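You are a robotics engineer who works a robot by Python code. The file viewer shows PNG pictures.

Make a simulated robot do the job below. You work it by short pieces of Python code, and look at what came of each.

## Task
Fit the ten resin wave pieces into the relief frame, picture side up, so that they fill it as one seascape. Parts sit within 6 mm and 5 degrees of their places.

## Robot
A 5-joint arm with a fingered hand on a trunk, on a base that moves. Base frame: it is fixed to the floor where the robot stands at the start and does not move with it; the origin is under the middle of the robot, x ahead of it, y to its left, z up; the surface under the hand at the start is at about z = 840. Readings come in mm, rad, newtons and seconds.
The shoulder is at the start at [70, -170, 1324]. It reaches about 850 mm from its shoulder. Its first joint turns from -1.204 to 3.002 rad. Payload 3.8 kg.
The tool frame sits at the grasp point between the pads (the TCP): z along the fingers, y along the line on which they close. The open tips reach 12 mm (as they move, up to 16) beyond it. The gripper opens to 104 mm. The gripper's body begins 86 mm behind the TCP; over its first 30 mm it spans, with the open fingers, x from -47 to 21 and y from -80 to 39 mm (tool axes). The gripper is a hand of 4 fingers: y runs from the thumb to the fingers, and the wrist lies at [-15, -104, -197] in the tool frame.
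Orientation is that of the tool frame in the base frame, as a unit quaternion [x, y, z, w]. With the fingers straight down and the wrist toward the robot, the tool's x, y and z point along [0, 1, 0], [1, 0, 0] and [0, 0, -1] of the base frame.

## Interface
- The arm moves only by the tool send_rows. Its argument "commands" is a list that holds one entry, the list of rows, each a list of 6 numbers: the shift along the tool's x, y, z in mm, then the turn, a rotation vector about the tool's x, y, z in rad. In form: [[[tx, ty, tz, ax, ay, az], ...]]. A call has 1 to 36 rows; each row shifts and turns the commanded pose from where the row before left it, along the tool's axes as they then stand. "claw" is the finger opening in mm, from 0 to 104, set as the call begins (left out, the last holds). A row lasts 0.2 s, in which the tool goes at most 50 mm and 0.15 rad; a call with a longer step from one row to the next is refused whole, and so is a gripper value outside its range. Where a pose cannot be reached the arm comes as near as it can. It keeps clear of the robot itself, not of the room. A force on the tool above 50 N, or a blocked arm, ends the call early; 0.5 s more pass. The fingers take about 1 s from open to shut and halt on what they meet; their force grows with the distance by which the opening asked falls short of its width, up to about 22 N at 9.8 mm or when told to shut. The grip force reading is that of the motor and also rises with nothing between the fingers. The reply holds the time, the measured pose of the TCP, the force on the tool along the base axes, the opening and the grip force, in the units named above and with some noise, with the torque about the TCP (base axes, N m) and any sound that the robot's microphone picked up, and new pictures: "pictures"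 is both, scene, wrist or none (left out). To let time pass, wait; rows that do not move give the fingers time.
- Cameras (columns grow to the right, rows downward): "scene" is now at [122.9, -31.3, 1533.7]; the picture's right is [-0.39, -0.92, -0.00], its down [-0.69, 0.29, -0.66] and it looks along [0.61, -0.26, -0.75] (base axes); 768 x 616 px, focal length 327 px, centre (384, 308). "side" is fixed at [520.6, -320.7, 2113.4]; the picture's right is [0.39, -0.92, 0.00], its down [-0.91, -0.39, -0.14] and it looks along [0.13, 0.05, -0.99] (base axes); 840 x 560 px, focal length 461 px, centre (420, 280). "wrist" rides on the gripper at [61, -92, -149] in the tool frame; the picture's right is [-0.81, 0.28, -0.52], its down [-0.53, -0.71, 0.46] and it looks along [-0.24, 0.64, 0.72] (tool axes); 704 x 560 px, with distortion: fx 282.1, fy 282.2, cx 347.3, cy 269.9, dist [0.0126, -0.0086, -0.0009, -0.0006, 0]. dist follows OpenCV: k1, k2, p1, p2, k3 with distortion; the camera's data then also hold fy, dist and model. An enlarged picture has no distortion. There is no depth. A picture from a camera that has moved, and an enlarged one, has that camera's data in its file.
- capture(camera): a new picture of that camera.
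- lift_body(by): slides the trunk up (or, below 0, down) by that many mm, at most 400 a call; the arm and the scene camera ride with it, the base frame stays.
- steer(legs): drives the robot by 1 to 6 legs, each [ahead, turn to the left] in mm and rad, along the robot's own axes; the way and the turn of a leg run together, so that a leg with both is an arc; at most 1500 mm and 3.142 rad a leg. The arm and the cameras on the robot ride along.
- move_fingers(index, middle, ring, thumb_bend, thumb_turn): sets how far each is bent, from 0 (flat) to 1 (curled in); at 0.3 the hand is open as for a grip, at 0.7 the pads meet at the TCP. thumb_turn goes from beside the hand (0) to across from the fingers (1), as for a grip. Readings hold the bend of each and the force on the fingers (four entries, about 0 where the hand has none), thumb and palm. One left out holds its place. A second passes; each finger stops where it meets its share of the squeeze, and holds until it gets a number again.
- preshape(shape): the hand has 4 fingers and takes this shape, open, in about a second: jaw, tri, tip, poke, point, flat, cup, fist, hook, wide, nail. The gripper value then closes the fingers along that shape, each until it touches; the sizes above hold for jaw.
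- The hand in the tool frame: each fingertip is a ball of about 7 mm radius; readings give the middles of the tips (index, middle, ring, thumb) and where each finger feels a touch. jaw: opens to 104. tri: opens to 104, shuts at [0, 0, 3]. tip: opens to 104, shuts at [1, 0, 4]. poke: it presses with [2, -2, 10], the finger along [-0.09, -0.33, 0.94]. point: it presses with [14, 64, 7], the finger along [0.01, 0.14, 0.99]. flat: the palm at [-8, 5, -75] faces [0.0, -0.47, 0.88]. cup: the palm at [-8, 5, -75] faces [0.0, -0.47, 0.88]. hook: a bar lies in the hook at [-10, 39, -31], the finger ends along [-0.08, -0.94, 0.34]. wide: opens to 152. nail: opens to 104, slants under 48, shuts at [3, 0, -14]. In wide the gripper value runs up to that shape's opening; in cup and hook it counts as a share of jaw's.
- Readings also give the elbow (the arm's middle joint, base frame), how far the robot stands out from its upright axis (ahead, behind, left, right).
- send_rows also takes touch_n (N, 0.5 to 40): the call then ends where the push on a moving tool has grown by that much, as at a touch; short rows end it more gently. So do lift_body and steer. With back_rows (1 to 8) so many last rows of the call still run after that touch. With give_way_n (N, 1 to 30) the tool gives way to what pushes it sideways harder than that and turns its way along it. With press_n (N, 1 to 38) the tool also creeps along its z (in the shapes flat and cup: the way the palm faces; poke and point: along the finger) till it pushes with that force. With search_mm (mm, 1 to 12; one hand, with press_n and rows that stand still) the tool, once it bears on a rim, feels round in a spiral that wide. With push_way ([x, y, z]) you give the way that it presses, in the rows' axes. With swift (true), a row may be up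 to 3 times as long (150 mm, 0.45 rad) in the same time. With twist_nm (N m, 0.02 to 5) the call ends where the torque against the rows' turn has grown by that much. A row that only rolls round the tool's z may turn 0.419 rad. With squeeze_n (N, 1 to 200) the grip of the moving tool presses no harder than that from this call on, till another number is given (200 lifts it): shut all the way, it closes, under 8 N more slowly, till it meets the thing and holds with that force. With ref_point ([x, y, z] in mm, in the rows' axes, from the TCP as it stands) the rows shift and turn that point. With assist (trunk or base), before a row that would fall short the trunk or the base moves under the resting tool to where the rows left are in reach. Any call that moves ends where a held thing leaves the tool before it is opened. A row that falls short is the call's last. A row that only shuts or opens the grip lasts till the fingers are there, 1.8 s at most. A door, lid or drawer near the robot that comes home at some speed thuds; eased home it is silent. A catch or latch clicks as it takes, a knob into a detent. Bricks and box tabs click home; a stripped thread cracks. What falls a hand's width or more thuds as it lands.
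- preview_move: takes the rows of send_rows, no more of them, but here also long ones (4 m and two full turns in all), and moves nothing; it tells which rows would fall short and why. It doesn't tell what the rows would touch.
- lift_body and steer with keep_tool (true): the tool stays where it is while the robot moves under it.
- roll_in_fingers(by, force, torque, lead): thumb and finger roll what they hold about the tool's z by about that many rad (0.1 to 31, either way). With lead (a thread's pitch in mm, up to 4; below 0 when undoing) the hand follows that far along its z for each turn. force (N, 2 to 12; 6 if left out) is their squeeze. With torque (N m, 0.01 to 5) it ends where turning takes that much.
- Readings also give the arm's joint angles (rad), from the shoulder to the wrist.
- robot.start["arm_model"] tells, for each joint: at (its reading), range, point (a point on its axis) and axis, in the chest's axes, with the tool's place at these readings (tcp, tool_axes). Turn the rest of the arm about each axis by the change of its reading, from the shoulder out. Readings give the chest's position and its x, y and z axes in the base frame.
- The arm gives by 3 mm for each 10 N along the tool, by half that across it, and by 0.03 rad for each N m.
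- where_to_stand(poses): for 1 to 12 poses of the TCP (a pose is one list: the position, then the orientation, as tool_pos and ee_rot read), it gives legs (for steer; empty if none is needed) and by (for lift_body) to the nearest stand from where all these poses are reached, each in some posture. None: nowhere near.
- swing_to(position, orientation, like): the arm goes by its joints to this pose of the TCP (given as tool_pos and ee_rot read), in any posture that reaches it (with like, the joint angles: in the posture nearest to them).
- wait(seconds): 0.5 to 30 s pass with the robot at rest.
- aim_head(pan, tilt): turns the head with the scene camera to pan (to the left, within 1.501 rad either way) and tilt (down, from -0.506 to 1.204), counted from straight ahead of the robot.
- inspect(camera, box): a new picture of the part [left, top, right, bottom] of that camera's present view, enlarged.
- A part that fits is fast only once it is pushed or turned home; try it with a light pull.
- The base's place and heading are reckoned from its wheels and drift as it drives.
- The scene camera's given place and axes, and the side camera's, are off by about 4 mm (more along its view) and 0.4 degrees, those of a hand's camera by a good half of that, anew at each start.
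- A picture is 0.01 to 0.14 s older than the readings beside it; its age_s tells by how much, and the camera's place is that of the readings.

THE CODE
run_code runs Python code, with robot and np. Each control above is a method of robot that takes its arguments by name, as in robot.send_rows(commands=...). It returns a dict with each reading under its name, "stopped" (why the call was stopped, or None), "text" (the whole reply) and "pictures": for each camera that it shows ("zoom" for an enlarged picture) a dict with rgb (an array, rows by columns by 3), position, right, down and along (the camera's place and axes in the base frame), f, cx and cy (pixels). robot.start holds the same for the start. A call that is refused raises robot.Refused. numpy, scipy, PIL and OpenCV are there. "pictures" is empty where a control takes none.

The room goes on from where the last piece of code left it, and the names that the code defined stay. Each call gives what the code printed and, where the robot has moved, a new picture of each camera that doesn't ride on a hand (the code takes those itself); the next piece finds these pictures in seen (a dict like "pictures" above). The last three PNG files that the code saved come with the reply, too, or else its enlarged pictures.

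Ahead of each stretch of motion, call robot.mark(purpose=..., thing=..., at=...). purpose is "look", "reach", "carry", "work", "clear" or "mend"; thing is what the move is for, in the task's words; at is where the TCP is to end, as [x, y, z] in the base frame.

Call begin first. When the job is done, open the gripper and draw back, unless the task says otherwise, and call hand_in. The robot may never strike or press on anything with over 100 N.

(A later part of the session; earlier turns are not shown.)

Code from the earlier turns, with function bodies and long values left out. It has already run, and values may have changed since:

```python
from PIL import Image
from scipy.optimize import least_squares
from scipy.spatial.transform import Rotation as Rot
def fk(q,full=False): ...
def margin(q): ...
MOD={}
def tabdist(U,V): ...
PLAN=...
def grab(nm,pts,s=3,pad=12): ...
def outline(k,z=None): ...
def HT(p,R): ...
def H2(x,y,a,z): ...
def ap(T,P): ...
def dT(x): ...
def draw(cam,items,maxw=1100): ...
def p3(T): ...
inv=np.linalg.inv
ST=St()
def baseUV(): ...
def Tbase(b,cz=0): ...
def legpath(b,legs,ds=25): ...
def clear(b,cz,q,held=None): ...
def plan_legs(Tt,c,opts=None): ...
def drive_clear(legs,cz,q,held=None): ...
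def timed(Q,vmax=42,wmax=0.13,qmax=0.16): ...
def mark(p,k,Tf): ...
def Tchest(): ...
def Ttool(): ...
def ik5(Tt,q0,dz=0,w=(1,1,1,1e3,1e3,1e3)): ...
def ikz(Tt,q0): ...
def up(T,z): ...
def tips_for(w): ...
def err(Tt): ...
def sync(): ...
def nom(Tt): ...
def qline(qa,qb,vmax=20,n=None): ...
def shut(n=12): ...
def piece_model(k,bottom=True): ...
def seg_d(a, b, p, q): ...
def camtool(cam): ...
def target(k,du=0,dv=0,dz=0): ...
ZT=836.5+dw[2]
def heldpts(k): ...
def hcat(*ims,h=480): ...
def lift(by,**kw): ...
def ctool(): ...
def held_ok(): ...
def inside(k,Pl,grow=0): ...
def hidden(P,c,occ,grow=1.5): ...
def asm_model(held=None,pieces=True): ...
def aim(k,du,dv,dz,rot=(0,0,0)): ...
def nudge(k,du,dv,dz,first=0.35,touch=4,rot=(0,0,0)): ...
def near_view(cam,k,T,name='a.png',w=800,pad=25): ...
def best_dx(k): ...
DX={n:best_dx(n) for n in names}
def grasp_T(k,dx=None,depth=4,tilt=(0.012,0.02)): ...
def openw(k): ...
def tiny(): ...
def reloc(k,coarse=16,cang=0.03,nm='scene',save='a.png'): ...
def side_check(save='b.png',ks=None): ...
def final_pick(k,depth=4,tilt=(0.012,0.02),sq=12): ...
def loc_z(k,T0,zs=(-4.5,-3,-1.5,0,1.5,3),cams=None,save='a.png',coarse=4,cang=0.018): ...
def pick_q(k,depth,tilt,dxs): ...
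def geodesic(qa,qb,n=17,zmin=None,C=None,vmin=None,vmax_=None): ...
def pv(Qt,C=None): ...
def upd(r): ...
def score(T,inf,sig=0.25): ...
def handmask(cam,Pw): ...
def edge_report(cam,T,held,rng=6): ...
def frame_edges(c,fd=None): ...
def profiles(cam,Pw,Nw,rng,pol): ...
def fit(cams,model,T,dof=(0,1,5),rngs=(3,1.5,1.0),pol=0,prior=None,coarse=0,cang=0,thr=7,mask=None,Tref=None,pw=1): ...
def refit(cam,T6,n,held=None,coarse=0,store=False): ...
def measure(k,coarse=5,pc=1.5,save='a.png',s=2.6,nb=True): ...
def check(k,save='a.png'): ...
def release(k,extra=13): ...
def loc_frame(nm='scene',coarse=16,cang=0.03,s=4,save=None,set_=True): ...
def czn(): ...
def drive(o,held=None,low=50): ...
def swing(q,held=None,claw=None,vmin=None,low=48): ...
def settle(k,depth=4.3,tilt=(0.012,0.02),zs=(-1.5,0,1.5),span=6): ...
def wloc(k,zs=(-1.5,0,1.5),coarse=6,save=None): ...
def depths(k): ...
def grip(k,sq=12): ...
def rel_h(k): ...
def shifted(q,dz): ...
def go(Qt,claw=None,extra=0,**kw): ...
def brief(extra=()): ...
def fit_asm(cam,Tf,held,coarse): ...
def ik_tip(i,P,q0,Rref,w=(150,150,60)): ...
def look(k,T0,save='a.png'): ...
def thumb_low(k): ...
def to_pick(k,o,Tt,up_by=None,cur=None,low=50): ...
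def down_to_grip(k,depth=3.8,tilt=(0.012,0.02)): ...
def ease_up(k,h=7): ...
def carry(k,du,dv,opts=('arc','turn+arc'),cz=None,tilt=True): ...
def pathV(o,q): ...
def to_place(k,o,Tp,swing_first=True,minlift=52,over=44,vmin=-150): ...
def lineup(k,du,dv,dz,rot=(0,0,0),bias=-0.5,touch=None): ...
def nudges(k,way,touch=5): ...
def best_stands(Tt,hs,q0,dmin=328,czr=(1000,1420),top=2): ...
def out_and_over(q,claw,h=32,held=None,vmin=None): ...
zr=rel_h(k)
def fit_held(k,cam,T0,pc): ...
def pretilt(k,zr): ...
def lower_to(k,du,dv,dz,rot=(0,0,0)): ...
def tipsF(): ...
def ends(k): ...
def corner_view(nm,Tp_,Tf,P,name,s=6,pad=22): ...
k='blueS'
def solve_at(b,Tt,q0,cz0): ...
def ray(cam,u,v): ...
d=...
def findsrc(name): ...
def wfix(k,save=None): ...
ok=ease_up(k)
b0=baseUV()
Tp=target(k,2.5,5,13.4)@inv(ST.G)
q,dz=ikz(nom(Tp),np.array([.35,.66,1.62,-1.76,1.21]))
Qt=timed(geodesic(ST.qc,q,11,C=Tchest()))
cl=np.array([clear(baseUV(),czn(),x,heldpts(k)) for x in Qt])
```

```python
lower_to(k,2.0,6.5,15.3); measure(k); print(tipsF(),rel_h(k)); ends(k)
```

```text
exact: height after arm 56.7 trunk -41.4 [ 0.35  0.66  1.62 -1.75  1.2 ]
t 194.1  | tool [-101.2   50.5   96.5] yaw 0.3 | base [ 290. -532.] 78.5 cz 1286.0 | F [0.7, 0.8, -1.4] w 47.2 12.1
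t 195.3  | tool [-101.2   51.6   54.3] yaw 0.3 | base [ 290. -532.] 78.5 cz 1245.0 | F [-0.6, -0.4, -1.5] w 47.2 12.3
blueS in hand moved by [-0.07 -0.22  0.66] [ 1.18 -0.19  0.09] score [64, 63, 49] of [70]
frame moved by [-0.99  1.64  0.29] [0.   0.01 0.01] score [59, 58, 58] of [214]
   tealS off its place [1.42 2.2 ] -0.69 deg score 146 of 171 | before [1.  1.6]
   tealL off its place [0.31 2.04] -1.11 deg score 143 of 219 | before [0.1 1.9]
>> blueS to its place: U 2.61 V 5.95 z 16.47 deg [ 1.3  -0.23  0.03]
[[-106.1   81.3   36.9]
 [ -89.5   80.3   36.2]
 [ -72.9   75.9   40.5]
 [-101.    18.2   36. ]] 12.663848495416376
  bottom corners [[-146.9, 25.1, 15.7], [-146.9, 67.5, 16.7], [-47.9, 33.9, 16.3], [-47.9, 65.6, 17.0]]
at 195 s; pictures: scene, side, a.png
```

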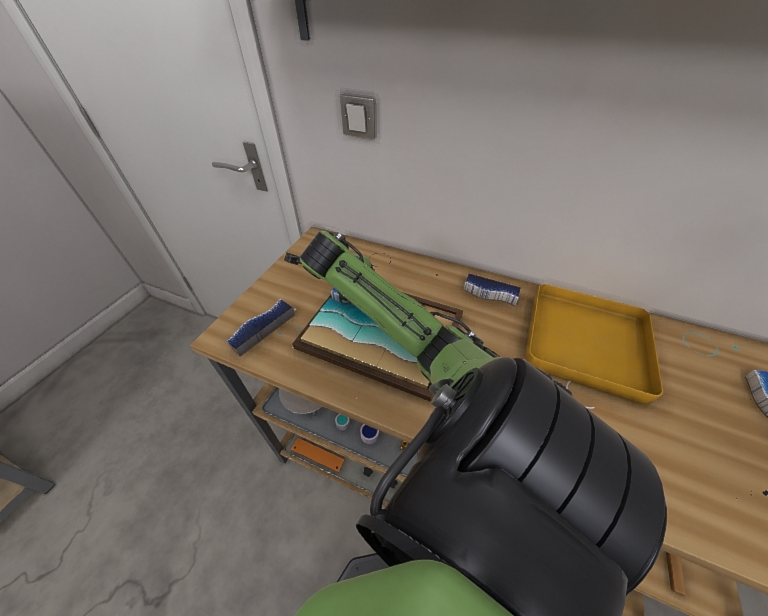

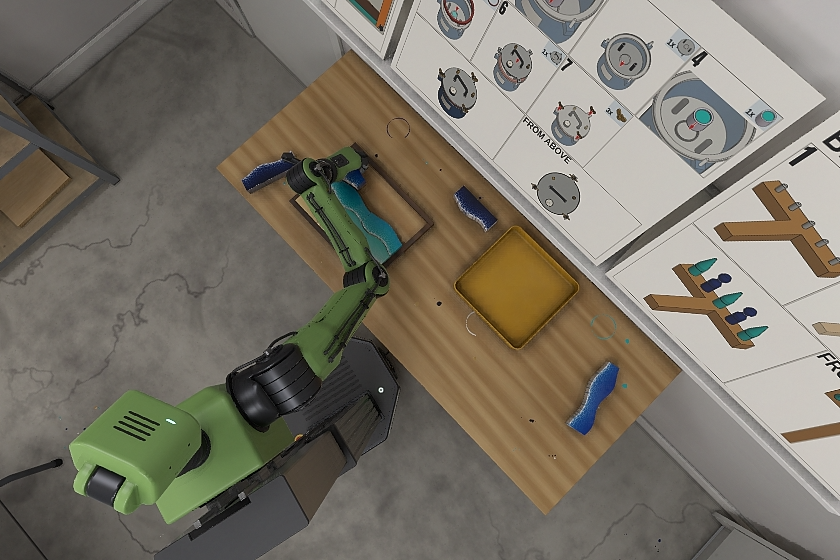

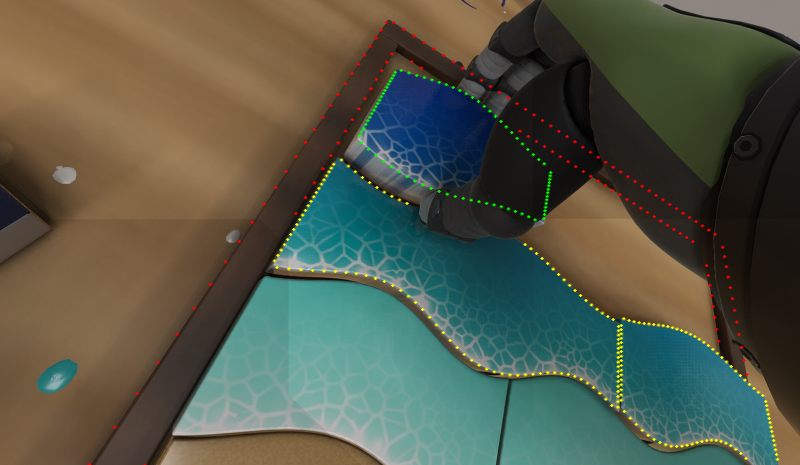

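```python
nudges(k,[(1.5,2.5,14.0,(0.01,0,0)),(1.2,-1.0,13.7,(0.01,0,0))],touch=5); measure(k); print(tipsF(),rel_h(k)); ends(k)
```

```text
left over [-0.2 -0.1 -0.1] [ 0.3 -0.1 -0. ]
  left over [-0.1 -0.  -0. ] [ 0.1 -0.  -0. ]
t 196.4  | tool [-101.1   42.4   50.7] yaw 0.5 | base [ 290. -534.] 78.5 cz 1245.0 | F [2.9, -0.7, 0.5] w 47.0 12.0
   [7.5, 4.3, 1.2, 0.1, 12.8, 0.0]
blueS in hand moved by [ 0.03  0.27 -0.41] [-0.02 -0.15  0.21] score [65, 65, 64] of [72]
frame moved by [ 0.74 -1.21  0.12] [-0.    0.01  0.06] score [62, 58, 57] of [209]
   tealS off its place [1.3  1.95] -0.75 deg score 138 of 180 | before [1.  1.6]
   tealL off its place [0.77 1.24] -1.37 deg score 66 of 198 | before [0.1 1.9]
>> blueS to its place: U 0.93 V -0.28 z 12.61 deg [ 0.77 -0.11  0.37]
[[-107.8   74.9   33.2]
 [ -90.5   74.3   32.9]
 [ -74.3   69.8   36.7]
 [-101.7   12.1   32.4]] 12.688168129008558
  bottom corners [[-148.4, 18.6, 12.2], [-148.7, 61.0, 12.8], [-49.5, 28.0, 12.5], [-49.7, 59.7, 12.9]]
at 196 s; pictures: scene, side, a.png
```

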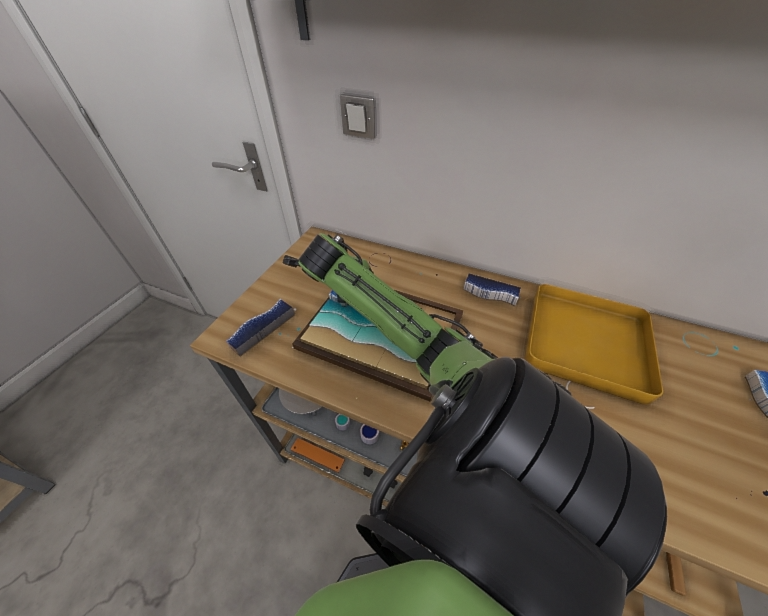

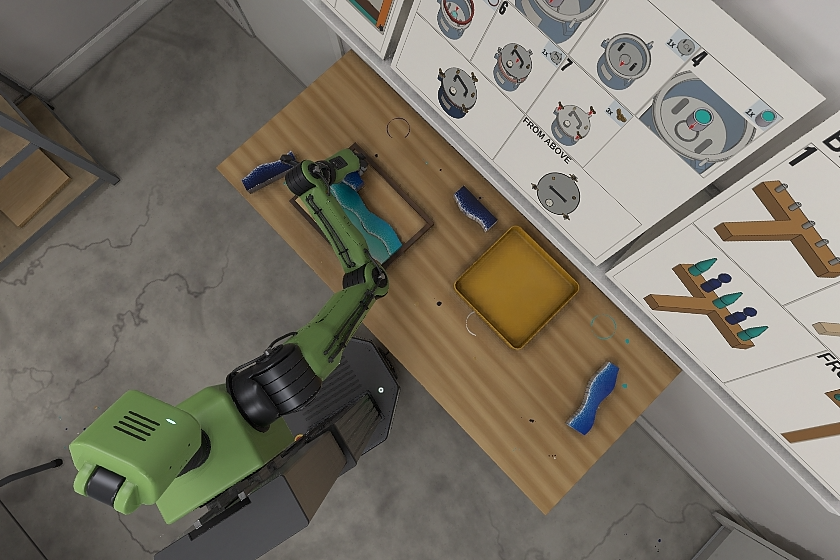

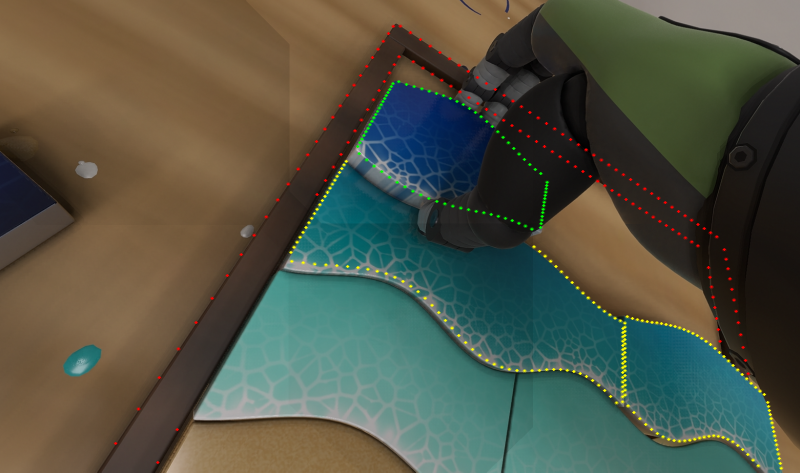

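```python
MOD['tealL']['T']=target('tealL',0.3,0.5)@H2(0,0,np.radians(0.1),0); MOD['tealS']['T']=target('tealS',1.3,1.95)@H2(0,0,np.radians(-0.72),0)
release(k)
```

```text
t 197.5  | tool [-101.8   43.9   51.1] yaw 0.5 | base [ 289. -533.] 78.4 cz 1245.0 | F [0.7, 0.0, 0.1] w 57.7 0.1
    finger forces [0.1, 0.0, 0.0, 0.1, 0.7, 0.0]
frame moved by [0.01 1.44 0.45] [60, 59, 59] [202]
>> blueS flat off its place [-0.31 -0.43 -0.  ] [-0.    0.   -0.61] score 79 [95]
>> blueS free off its place [-0.66 -1.43  1.14] [-0.78  0.46 -0.34] score 83 [95]
at 198 s; pictures: scene, side, a.png
```

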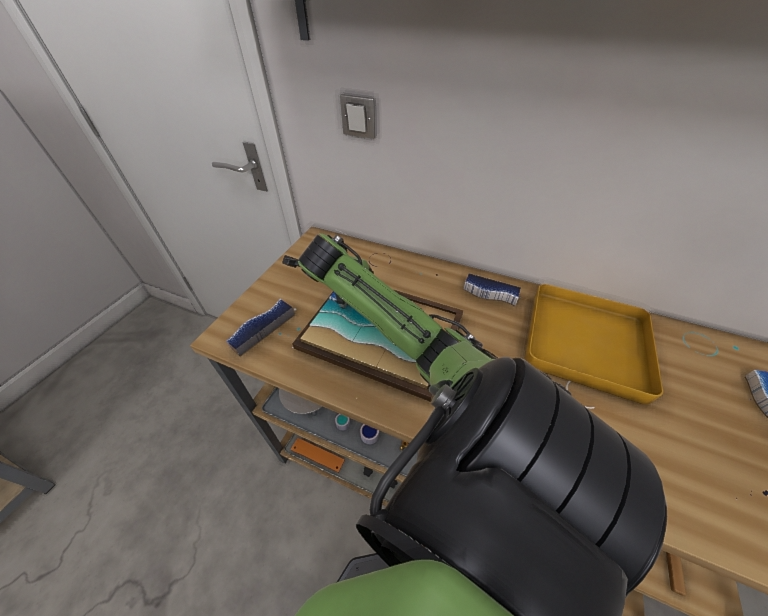

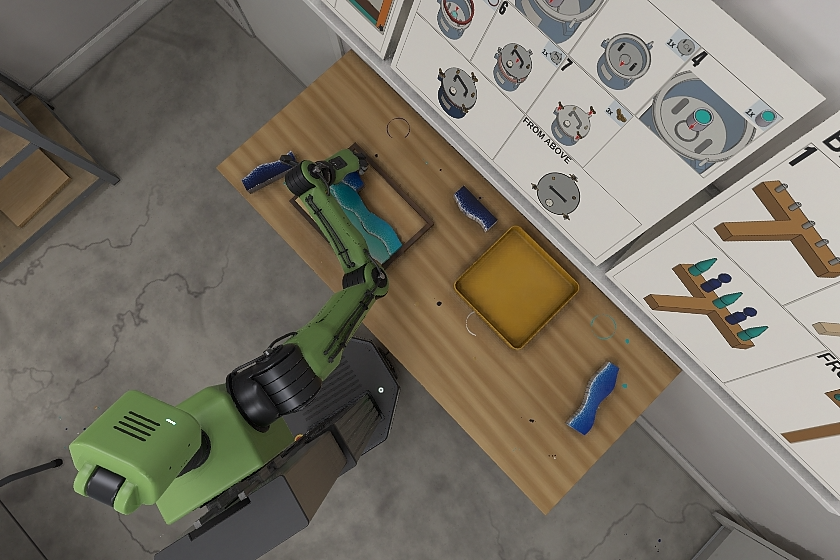

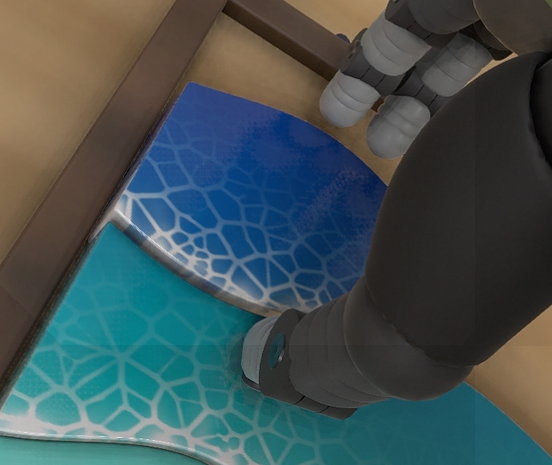

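```python
cur=k; k='blueL'; m=MOD[k]; print(p3(m['T']),m['xs'][[0,-1]],m['side'],openw(k))
for x in range(-20,41,5): print(x, np.interp(x,m['xs'],m['lo']).round(1), np.interp(x,m['xs'],m['hi']).round(1), np.degrees(np.arctan((np.interp(x+1,m['xs'],m['lo'])-np.interp(x-1,m['xs'],m['lo']))/2)).round(0), np.degrees(np.arctan((np.interp(x+1,m['xs'],m['hi'])-np.interp(x-1,m['xs'],m['hi']))/2)).round(0))
TL=(0.005,0.02); G=grasp_T(k,depth=4.4,tilt=TL); print(G[:3,3],(m['h']-ap(G,tips_for(DX[k][2]))[:,2]).round(1)); Tt=m['T']@G
print(PLAN[(k,'pick')],PLAN[(k,'place')])
o=plan_legs(Tt,PLAN[(k,'pick')])
for s in best_stands(Tt,(10,20,30,40,50),PLAN[(k,'pick')][11:16],czr=(1200,1400),top=14): print(s)
tiny()
```

```text
[802.11 105.08  -1.32] [-100.68   98.32] 1 74.0
-20 -27.4 23.1 10.0 -17.0
-15 -26.4 21.4 13.0 -18.0
-10 -25.2 19.8 15.0 -18.0
-5 -23.8 18.2 16.0 -17.0
0 -22.4 16.8 16.0 -14.0
5 -21.0 15.8 15.0 -9.0
10 -19.8 15.3 13.0 -3.0
15 -18.7 15.3 11.0 2.0
20 -17.8 15.7 9.0 8.0
25 -17.1 16.6 7.0 12.0
30 -16.5 17.9 5.0 16.0
35 -16.3 19.5 2.0 18.0
40 -16.2 21.1 -2.0 19.0
[ 0.   -1.95 24.85] [6.3 6.4 2.8 4.4]
[ 518.68 -599.85    0.6  1342.91    0.43 -110.    425.   -630.   -474.71    2.12    0.54    0.42    0.72    0.89   -1.43    1.57] [ 473.82 -573.87    1.48 1371.61    0.18  -85.    475.   -580.   -481.91    1.75    0.72    0.34    0.66    1.07   -1.29    1.29]
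arc+turn cost 5.1 [[-239.9, -0.1805], [0.0, -0.5982]] [ 519. -602.] 33.8 cz 1342 [ 0.42  0.71  0.89 -1.41  1.59] dmin 327
arc+arc cost 5.6 [[-306.7, -0.4089], [72.3, -0.3699]] [ 519. -602.] 33.8 cz 1342 [ 0.42  0.71  0.89 -1.41  1.59] dmin 327
turn+arc cost 7.0 [[0.0, 0.3331], [-302.2, -1.0082]] [ 559. -639.] 39.7 cz 1329 [ 0.51  0.75  0.74 -1.38  1.6 ] dmin 325
arc cost 8.8 [[-92.2, -0.9486]] [ 358. -589.] 24.1 cz 1304 [ 0.62  0.78  0.62 -1.19  1.3 ] dmin 327
(np.float64(0.63), 30, 489, -559, np.int64(1375), array([ 0.3 ,  0.68,  0.98, -1.37,  1.61]))
(np.float64(0.6), 20, 381, -559, np.int64(1300), array([ 0.49,  0.72,  0.95, -1.38,  1.35]))
(np.float64(0.58), 20, 408, -534, np.int64(1325), array([ 0.37,  0.68,  1.1 , -1.43,  1.44]))
(np.float64(0.58), 20, 380, -534, np.int64(1350), array([ 0.39,  0.69,  0.93, -1.29,  1.42]))
(np.float64(0.54), 30, 475, -584, np.int64(1350), array([ 0.4 ,  0.71,  0.89, -1.36,  1.55]))
(np.float64(0.52), 20, 368, -584, np.int64(1225), array([ 0.63,  0.77,  0.95, -1.48,  1.24]))
(np.float64(0.52), 30, 500, -584, np.int64(1325), array([ 0.39,  0.7 ,  1.03, -1.49,  1.55]))
(np.float64(0.52), 30, 516, -534, np.int64(1375), array([ 0.21,  0.66,  1.17, -1.48,  1.68]))
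(np.float64(0.51), 30, 512, -559, np.int64(1350), array([ 0.3 ,  0.68,  1.11, -1.5 ,  1.62]))
(np.float64(0.51), 40, 607, -584, np.int64(1375), array([ 0.3 ,  0.67,  1.  , -1.5 ,  1.76]))
(np.float64(0.5), 20, 404, -559, np.int64(1275), array([ 0.48,  0.71,  1.09, -1.5 ,  1.36]))
(np.float64(0.46), 20, 427, -534, np.int64(1300), array([ 0.36,  0.68,  1.21, -1.54,  1.44]))
(np.float64(0.42), 20, 383, -584, np.int64(1200), array([ 0.64,  0.77,  1.04, -1.58,  1.24]))
(np.float64(0.42), 30, 517, -584, np.int64(1300), array([ 0.39,  0.7 ,  1.13, -1.59,  1.55]))
at 198 s; pictures: a.png
```

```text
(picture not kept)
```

```python
c=PLAN[(k,'pick')].copy(); c[:4]=[381,-570,np.radians(22),1300]; c[10]=.5; c[11:16]=[.55,.75,.8,-1.3,1.33]
o=plan_legs(Tt,c,opts=['arc']); by=max(o['cz']+50-czn(),45); print(by, drive_clear(o['legs'],czn()+by,ST.q))
print([tuple((Tbase(b,czn()+by)@HT(*fk(ST.q)))[:3,3].round().astype(int).tolist()) for b in legpath(baseUV(),o['legs'])[::4]])
print(robot.start.get('stands out'), [ (k_,v) for k_,v in ST.r.items() if 'stand' in k_]); tiny()
```

```text
arc cost 3.7 [[-51.5, -1.0365]] [ 326. -566.] 19.0 cz 1291 [ 0.62  0.76  0.72 -1.23  1.24] dmin 327
95.56025928546501 [107. 130. 160. 327.]
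[(-104, 42, 146), (5, 97, 146), (121, 133, 146), (241, 149, 146), (362, 146, 146), (481, 122, 146), (594, 79, 146)]
[654.0, 272.0, 309.0, 309.0] [('stands out', [551.0, 272.0, 309.0, 555.0])]
at 198 s; pictures: a.png
```

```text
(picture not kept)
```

```python
mark('clear',cur,up(Ttool(),by)); lift(by); mark('reach',k,Tt); drive(o)
def sloc(k,save='a.png',coarse=16):
    T0=ST.TF@MOD[k]['T']; T0[2,3]=ZT; cam=grab('scene',ap(T0,np.vstack([outline(k),outline(k,0)])),s=5,pad=16)
    T,inf=fit([cam],piece_model(k),T0,coarse=coarse,cang=0.03,rngs=(2,1.2,1.0)); print('  scene:',k,p3(inv(T0)@T),inf['inl'],inf['of'])
    Image.fromarray(draw(cam,[(ap(T,piece_model(k)(ap(inv(T),cam['position']))[0][::2]),(255,0,0))],600)).save(save); return T,inf
T,inf=sloc(k)
```

```text
t 199.2  | tool [-101.2   43.   144.4] yaw 0.4 | base [ 289. -533.] 78.4 cz 1340.0 | F [-0.5, -0.7, -0.4] w 57.7 0.0
  drive: wall,low,shelf,table [107. 132. 157. 327.]
t 202.4  | tool [619.3  68.9 146.1] yaw -58.7 | base [ 328. -566.] 19.2 cz 1338.0 | F [0.7, -0.4, -0.3] w 57.7 0.1
  scene: blueL [-6.13 -6.22  0.  ] 163 [412]
at 202 s; pictures: scene, side, a.png
```

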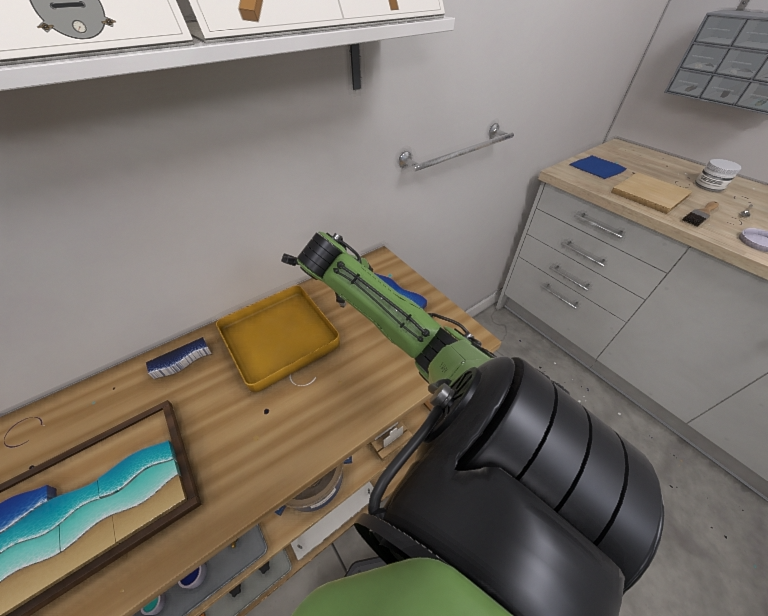

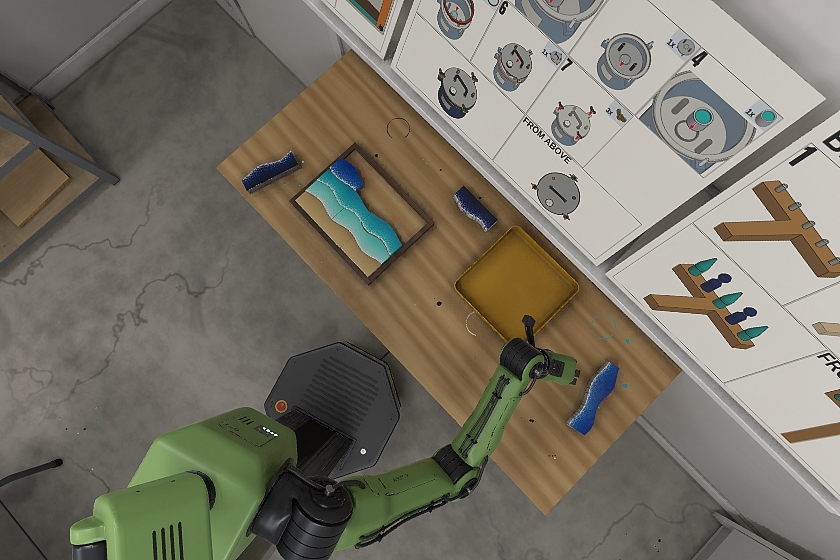

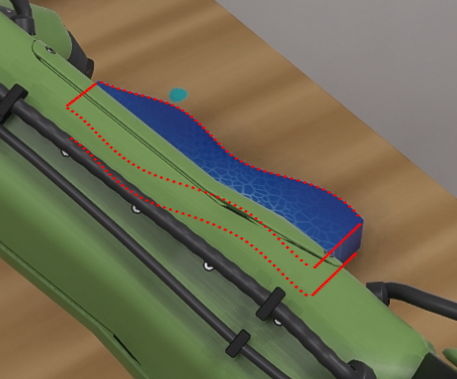

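```python
side_check()
T0=T.copy(); cam=grab('wrist',ap(T0,np.vstack([outline(k),outline(k,0)])),s=4,pad=20)
T,inf=fit([cam],piece_model(k),T0,coarse=8,cang=0.02,rngs=(2,1.2,1.0),mask=handmask); print(p3(inv(T0)@T),inf['inl'],inf['of'])
Image.fromarray(draw(cam,[(ap(T,piece_model(k)(ap(inv(T),cam['position']))[0][::2]),(255,0,0))],600)).save('a.png')
```

```text
side: frame [ 0.13 -0.26] -0.06 311 [409]
   sandS [0.93 0.58] 0.24 inl 184 [200] | held [1.1 1.6]
   sandL [ 0.45 -0.53] 0.05 inl 199 [265] | held [0.6  0.42]
   aquaS [-0.3 -0.3] 0.68 inl 143 [190] | held [-1.   0.9]
   aquaL [0.38 0.07] 0.14 inl 195 [256] | held [0.17 1.11]
   tealS [0.89 1.76] -0.63 inl 197 [198] | held [1.3  1.95]
   tealL [-0.02 -0.51] 0.18 inl 222 [251] | held [0.3 0.5]
   blueS [-0.42 -0.58] -0.72 inl 156 [163] | held [-0.31 -0.43]
[-1.26  1.2   0.  ] 98 [142]
at 202 s; pictures: b.png, a.png
```

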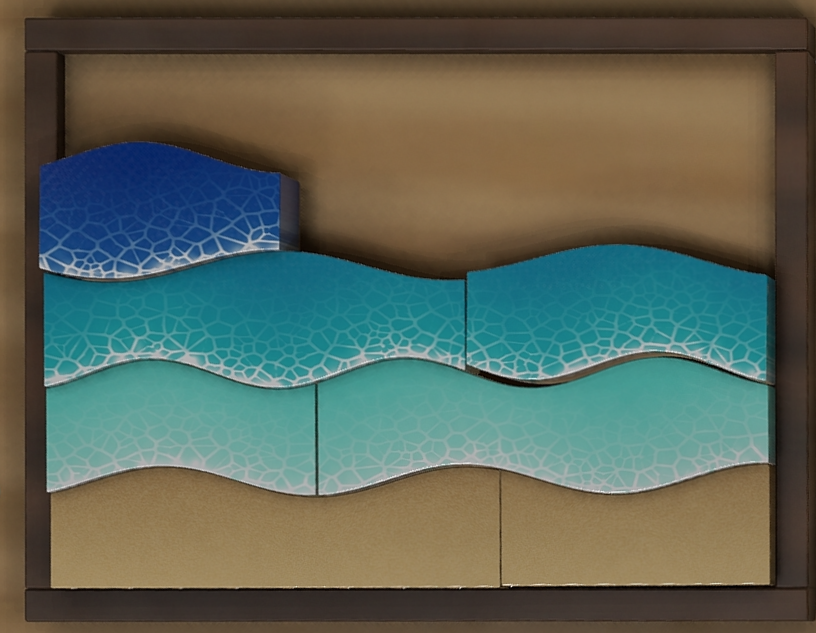

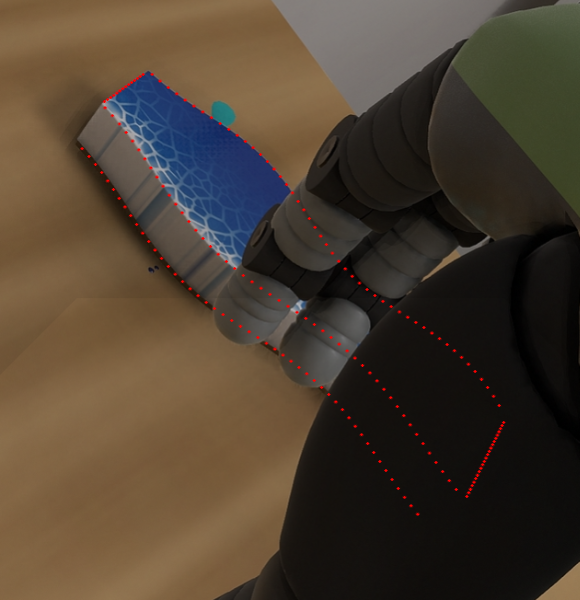

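```python
for n_,(du,dv,a) in dict(sandS=(.93,.58,.24),sandL=(.45,-.53,.05),aquaS=(-.3,-.3,.68),aquaL=(.38,.07,.14),tealS=(.95,1.8,-.65),tealL=(0,-.5,.18),blueS=(-.4,-.55,-.7)).items(): MOD[n_]['T']=target(n_,du,dv)@H2(0,0,np.radians(a),0)
ST.TF=H2(*p3(T),ZT)@inv(MOD[k]['T']); print(baseUV())
sync(); q,dz=ikz(nom(Tt),o['q']); print(q,dz)
if not -62<dz<-36:
    q,e=ik5(nom(up(Tt,45)),o['q'],w=(1,1,1,300,300,300)); print(q,e[:3],np.degrees(e[3:]))
swing(q,claw=openw(k),low=45); wfix(k,'a.png')
```

```text
[ 328.11 -567.15    0.33]
[ 0.62  0.75  0.73 -1.25  1.24] -53.83955960274406
  swing rows 8 wall,low,shelf [155.  62. 158.] least V 65.0
t 204.4  | tool [799.7 104.8  77.1] yaw -75.8 | base [ 328. -567.] 18.7 cz 1338.0 | F [-0.7, 0.1, 0.6] w 74.2 0.1
   [(-2, 142), (-1, 159), (0, 168), (1, 190), (2, 151)] [254] [ 0.81 -1.14 -0.  ]
   depths [-45.06 -44.85 -48.38 -46.87] tool [-1.13 -1.23 76.14] table 840.8
at 204 s; pictures: scene, side, a.png
```

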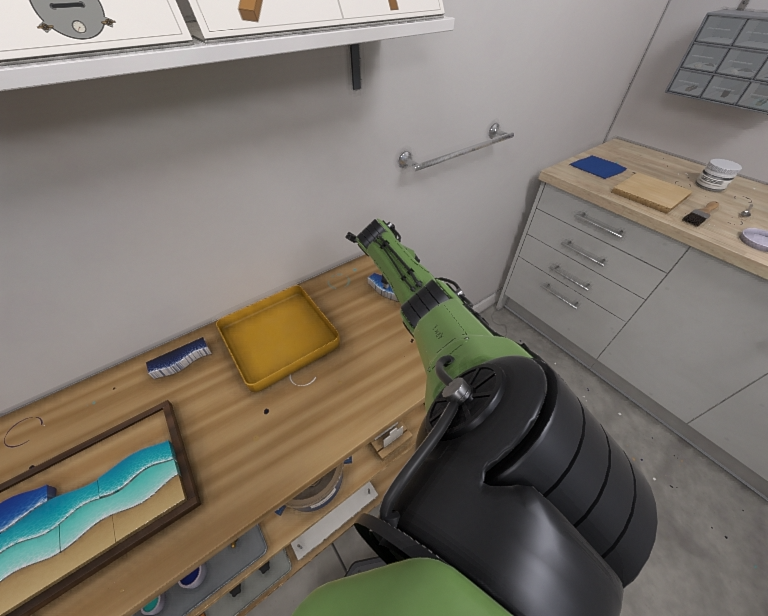

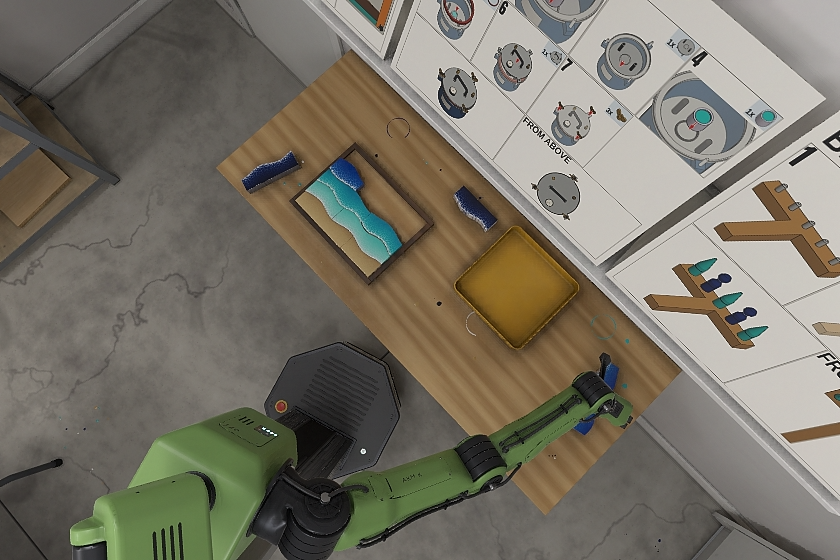

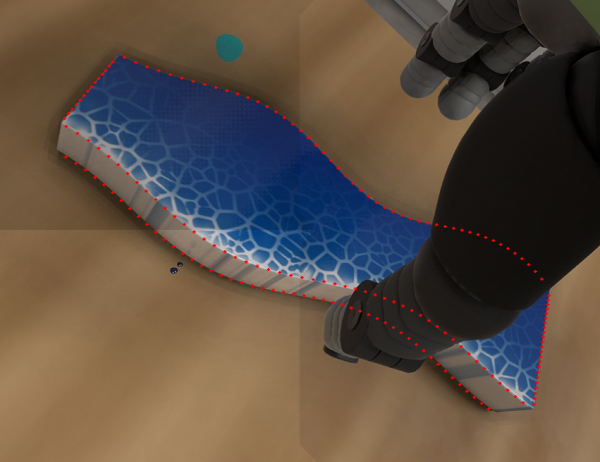

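```python
lift(depths(k)[3]-3.9); wfix(k); d=depths(k); assert 3.0<d[3]<6.2
grip(k); mark('carry',k,target(k,0,2,12)@inv(ST.G))
ok=ease_up(k); print(ok, ST.r['finger forces'], thumb_low(k), rel_h(k), ST.G)
zr=rel_h(k); Tp=target(k,1,3,zr)@dT(np.r_[0,0,0,np.array(pretilt(k,zr))*0.5])@inv(ST.G)
b0=baseUV()
for a,t in [(0,.8),(0,.9),(0,1.0),(-40,.9),(-40,1.0),(-80,1.0),(-80,1.1)]:
    b=legpath(b0,[[a,t]])[-1]; s=solve_at(b,Tp,np.array([.3,.67,1.3,-1.5,1.25]),1340); print((a,t),b.round(2),round(s[0],2),s[1:],round(margin(s[1]),2))
```

```text
t 205.6  | tool [800.6 106.1  26.7] yaw -75.6 | base [ 331. -567.] 18.9 cz 1287.0 | F [0.0, 1.1, 0.1] w 74.2 0.0
   [(-2, 166), (-1, 174), (0, 190), (1, 150), (2, 137)] [271] [ 0.06 -0.16  0.  ]
   depths [4.43 4.65 1.14 2.6 ] tool [-1.42 -1.07 26.66] table 840.8
Traceback (most recent call last):
  File "code139", line 1, in <module>
    lift(depths(k)[3]-3.9); wfix(k); d=depths(k); assert 3.0<d[3]<6.2
                                                         ^^^^^^^^^^^^
AssertionError
at 206 s; pictures: scene, side, 1293_zoom.png, 1294_zoom.png, 1295_zoom.png
```

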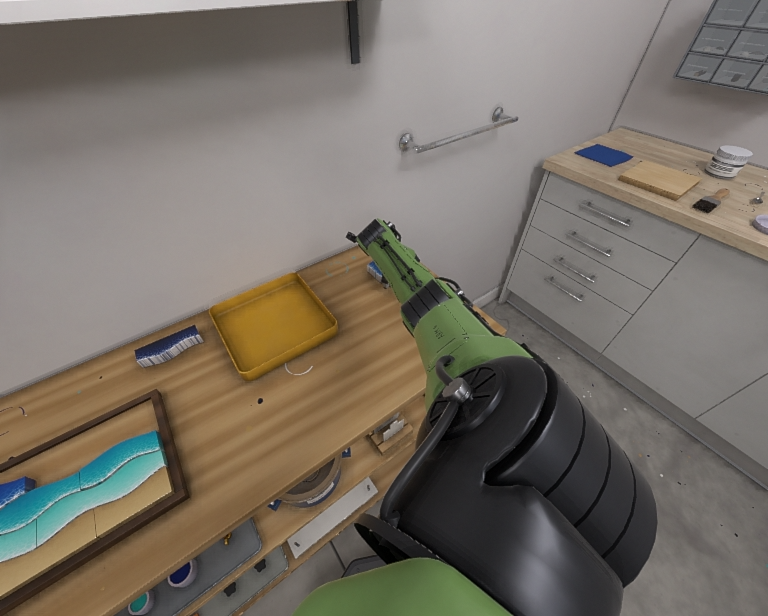

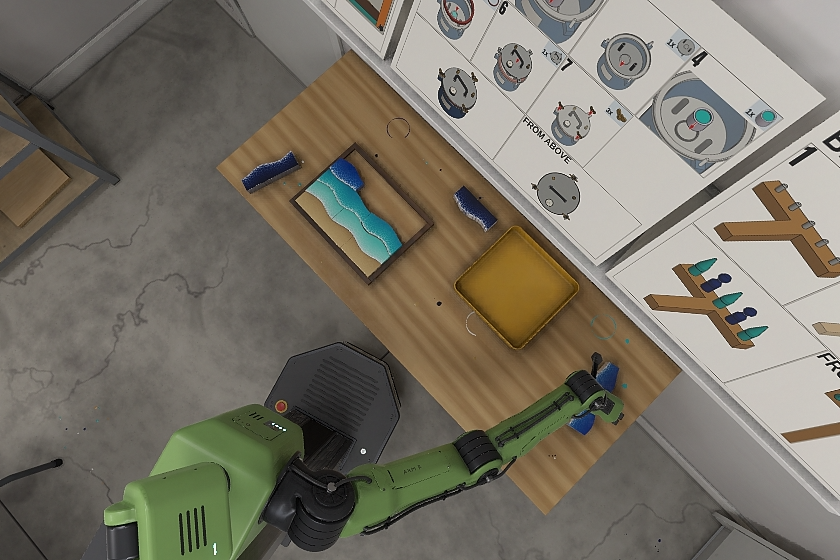

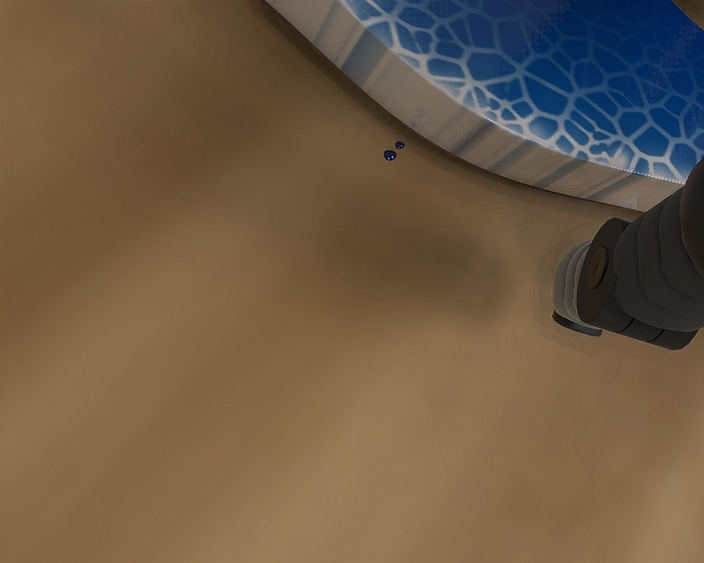

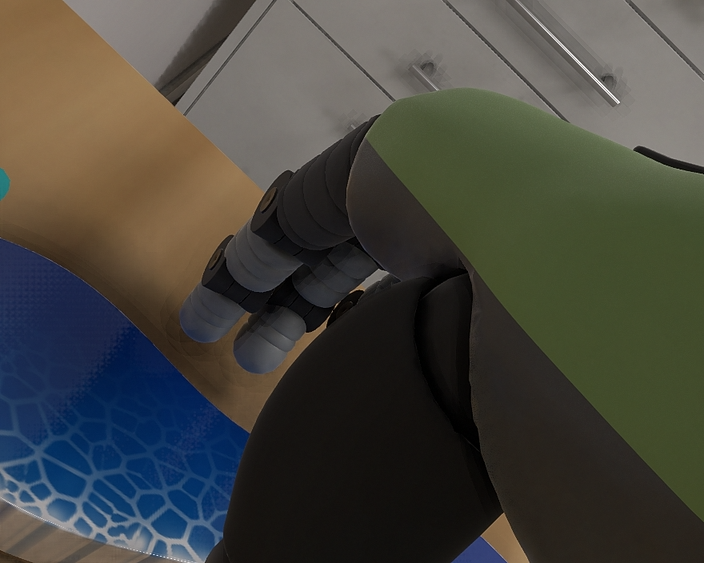

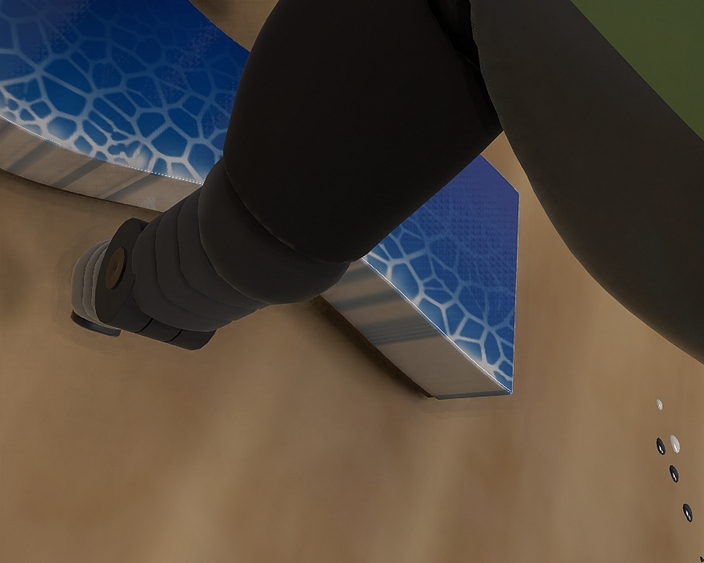

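```python
e=sync(); print(e, (inv(ST.TF)@ST.cmd)[:3,3], Ttool()[:3,3], ST.Ep)
Tt=MOD[k]['T']@grasp_T(k,depth=4.6,tilt=TL); mark('reach',k,Tt)
q,e=ik5(nom(Tt),ST.qc,w=(.5,.5,1,100,100,100)); print(e[:3],np.degrees(e[3:])); go(qline(ST.qc,q,n=1),claw=58); wfix(k); d=depths(k); assert 3.3<d[3]<6.5
grip(k); mark('carry',k,target(k,0,2,12)@inv(ST.G))
ok=ease_up(k); print(ok, ST.r['finger forces'], thumb_low(k), rel_h(k), ST.G)
zr=rel_h(k); Tp=target(k,1,3,zr)@dT(np.r_[0,0,0,np.array(pretilt(k,zr))*0.5])@inv(ST.G)
b0=baseUV()
for a,t in [(0,.8),(0,.9),(0,1.0),(-40,.9),(-40,1.0),(-80,1.0),(-80,1.1)]:
    b=legpath(b0,[[a,t]])[-1]; s=solve_at(b,Tp,np.array([.3,.67,1.3,-1.5,1.25]),1340); print((a,t),b.round(2),round(s[0],2),s[1:],round(margin(s[1]),2))
```

```text
[ 0.   -0.01  0.    0.    0.    0.  ] [801.5  105.92  25.4 ] [800.72 106.19  26.66] [-0.79  0.28  1.25]
[ 0.01 -0.15  0.01] [0.04 0.06 0.03]
t 206.4  | tool [799.9 103.7  24.7] yaw -75.7 | base [ 330. -567.] 18.8 cz 1287.0 | F [0.2, -0.1, 0.0] w 60.7 3.2
   [(-2, 143), (-1, 162), (0, 177), (1, 192), (2, 134)] [262] [ 1.14 -0.65  0.  ]
   depths [7.64 7.71 4.04 5.44] tool [-0.35 -1.77 23.66] table 841.8
t 208.3  | tool [800.5 104.9  23.5] yaw -75.8 | base [ 329. -564.] 18.7 cz 1287.0 | F [0.7, 0.0, 0.2] w 35.4 8.4
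    fingertips [[5.4, 25.9, 4.1], [-10.7, 22.1, 4.3], [-26.8, 23.2, 0.3], [-0.6, -27.2, 2.2]]
    finger forces [4.2, 2.4, 1.3, 0.1, 7.4, 0.1]
  pushed by [-0.56 -0.19] -1.4
blueL in hand moved by [-0.05 -0.17 -0.06] [-0.09 -0.08 -0.12] score [172, 172, 172] of [184]
  touch in piece [[-7.7, 19.7, 20.2], [10.1, 16.0, 19.8], [28.9, 16.9, 23.8], [-0.2, -23.4, 21.5]] h 26.7
t 209.6  | tool [800.4 108.   30.4] yaw -76.0 | base [ 329. -564.] 18.7 cz 1287.0 | F [-1.1, -0.2, -2.5] w 34.7 12.1
   [6.5, 3.2, 1.4, 0.0, 10.6, 0.0] [[5.9, 25.0, 4.6], [-10.7, 22.1, 4.3], [-26.8, 23.2, 0.3], [-0.6, -27.2, 2.2]]
blueL in hand moved by [ 0.27 -0.01 -0.28] [-0.11 -0.8  -0.27] score [173, 172, 172, 172, 130] of [182]
True [6.5, 3.2, 1.4, 0.0, 10.6, 0.0] 12.817470959637006 11.082529040362994 [[-1.   -0.03  0.03 -0.28]
 [-0.03  1.   -0.01  1.51]
 [-0.03 -0.01 -1.   23.85]
 [ 0.    0.    0.    1.  ]]
(0, 0.8) [ 329.08 -564.42    1.13] 0.0 (array([ 0.21,  0.54,  1.62, -1.48,  1.09]), 1316) 0.53
(0, 0.9) [ 329.08 -564.42    1.23] 0.0 (array([ 0.09,  0.58,  1.42, -1.23,  1.24]), 1401) 0.78
(0, 1.0) [ 329.08 -564.42    1.33] 0.0 (array([ 0.01,  0.61,  1.24, -1.04,  1.37]), 1459) 0.97
(-40, 0.9) [ 356.15 -592.03    1.23] 0.0 (array([ 0.22,  0.57,  1.29, -1.21,  1.17]), 1388) 0.8
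(-40, 1.0) [ 357.27 -590.43    1.33] 0.0 (array([ 0.16,  0.6 ,  1.08, -1.  ,  1.29]), 1452) 1.0
(-80, 1.0) [ 385.45 -616.44    1.33] 0.0 (array([ 0.31,  0.6 ,  0.93, -0.97,  1.2 ]), 1434) 0.9
(-80, 1.1) [ 387.46 -613.12    1.43] 0.0 (array([ 0.29,  0.62,  0.68, -0.77,  1.29]), 1483) 0.65
at 210 s; pictures: scene, side, a.png
```

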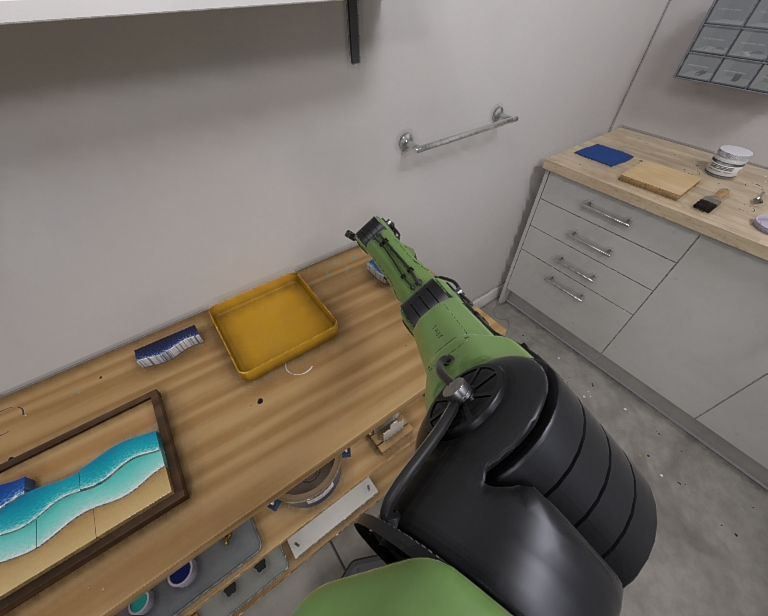

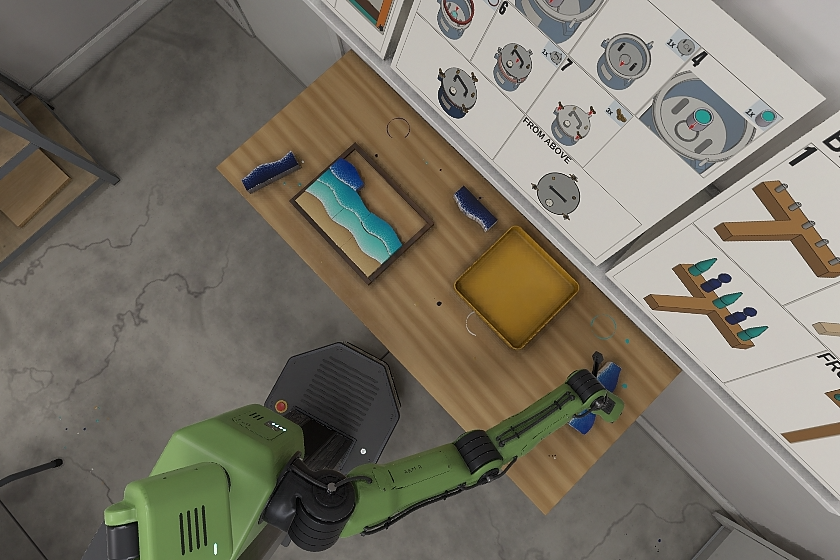

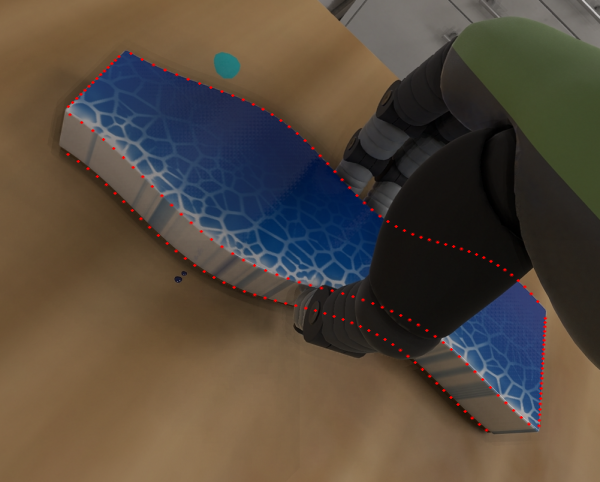

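```python
Tp=target(k,2,5,zr)@inv(ST.G); t=0.81; b=legpath(b0,[[0,t]])[-1]; s=solve_at(b,Tp,np.array([.3,.67,1.3,-1.5,1.25]),1340); print(s)
def solve_at2(b,Tt,q0,cz0):
    def rs(x):
        T=inv(Tbase(b,x[5]))@Tt; p,R=fk(x[:5]); return np.r_[p-T[:3,3],Rot.from_matrix(R.T@T[:3,:3]).as_rotvec()*300]
    so=least_squares(rs,np.r_[q0,cz0],x_scale=[1,1,1,1,1,300]); assert so.cost<.01; return so.x[:5],so.x[5]
q,cz=solve_at2(b,Tp,s[1],s[2]); o=dict(legs=[[0,t]],q=q,cz=cz,b=b)
mark('carry',k,Tp); ST.TF[2,3]=ZT; ST.useasm=True; to_place(k,o,Tp,swing_first=True,minlift=60,over=46,vmin=-150)
```

```text
(np.float64(2.921040260917541e-26), array([ 0.22,  0.55,  1.61, -1.51,  1.08]), 1314)
t 211.0  | tool [799.2 106.3 104.8] yaw -76.0 | base [ 329. -564.] 18.7 cz 1361.0 | F [-0.9, 0.0, -2.6] w 34.8 11.3
  swing rows 8 wall,low,shelf [122.  72. 184.] least V 56.0
t 213.1  | tool [582.3  54.1  95.9] yaw -44.7 | base [ 329. -564.] 18.7 cz 1361.0 | F [0.2, -0.2, -1.6] w 34.8 12.0
  drive: wall,low,shelf,table [152.  71. 208. 359.]
t 215.7  | tool [59.4 50.  95.1] yaw 1.3 | base [ 331. -560.] 64.7 cz 1362.0 | F [0.0, 0.2, -3.4] w 34.7 12.3
scene frame moved by [5.77 3.66] -0.48 deg inl 167 [321]
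blueL in hand moved by [-0.61  0.96 -0.96] [-0.82 -1.03 -0.5 ] score [159, 159, 159, 158, 158] of [184]
frame moved by [0.55 0.7  0.93] [-0.03  0.04 -0.05] score [80, 80, 63, 'all', 216] of [595]
   tealS off its place [0.72 1.96] -0.63 deg score 147 of 181 | before [0.95 1.8 ]
   tealL off its place [ 0.41 -0.46] 0.30 deg score 123 of 184 | before [ 0.  -0.5]
   blueS off its place [-0.43 -0.5 ] -0.64 deg score 128 of 145 | before [-0.4  -0.55]
>> blueL to its place: U 0.36 V 3.83 z 55.15 deg [-0.91 -1.22 -0.51]
at 216 s; pictures: scene, side, a.png
```

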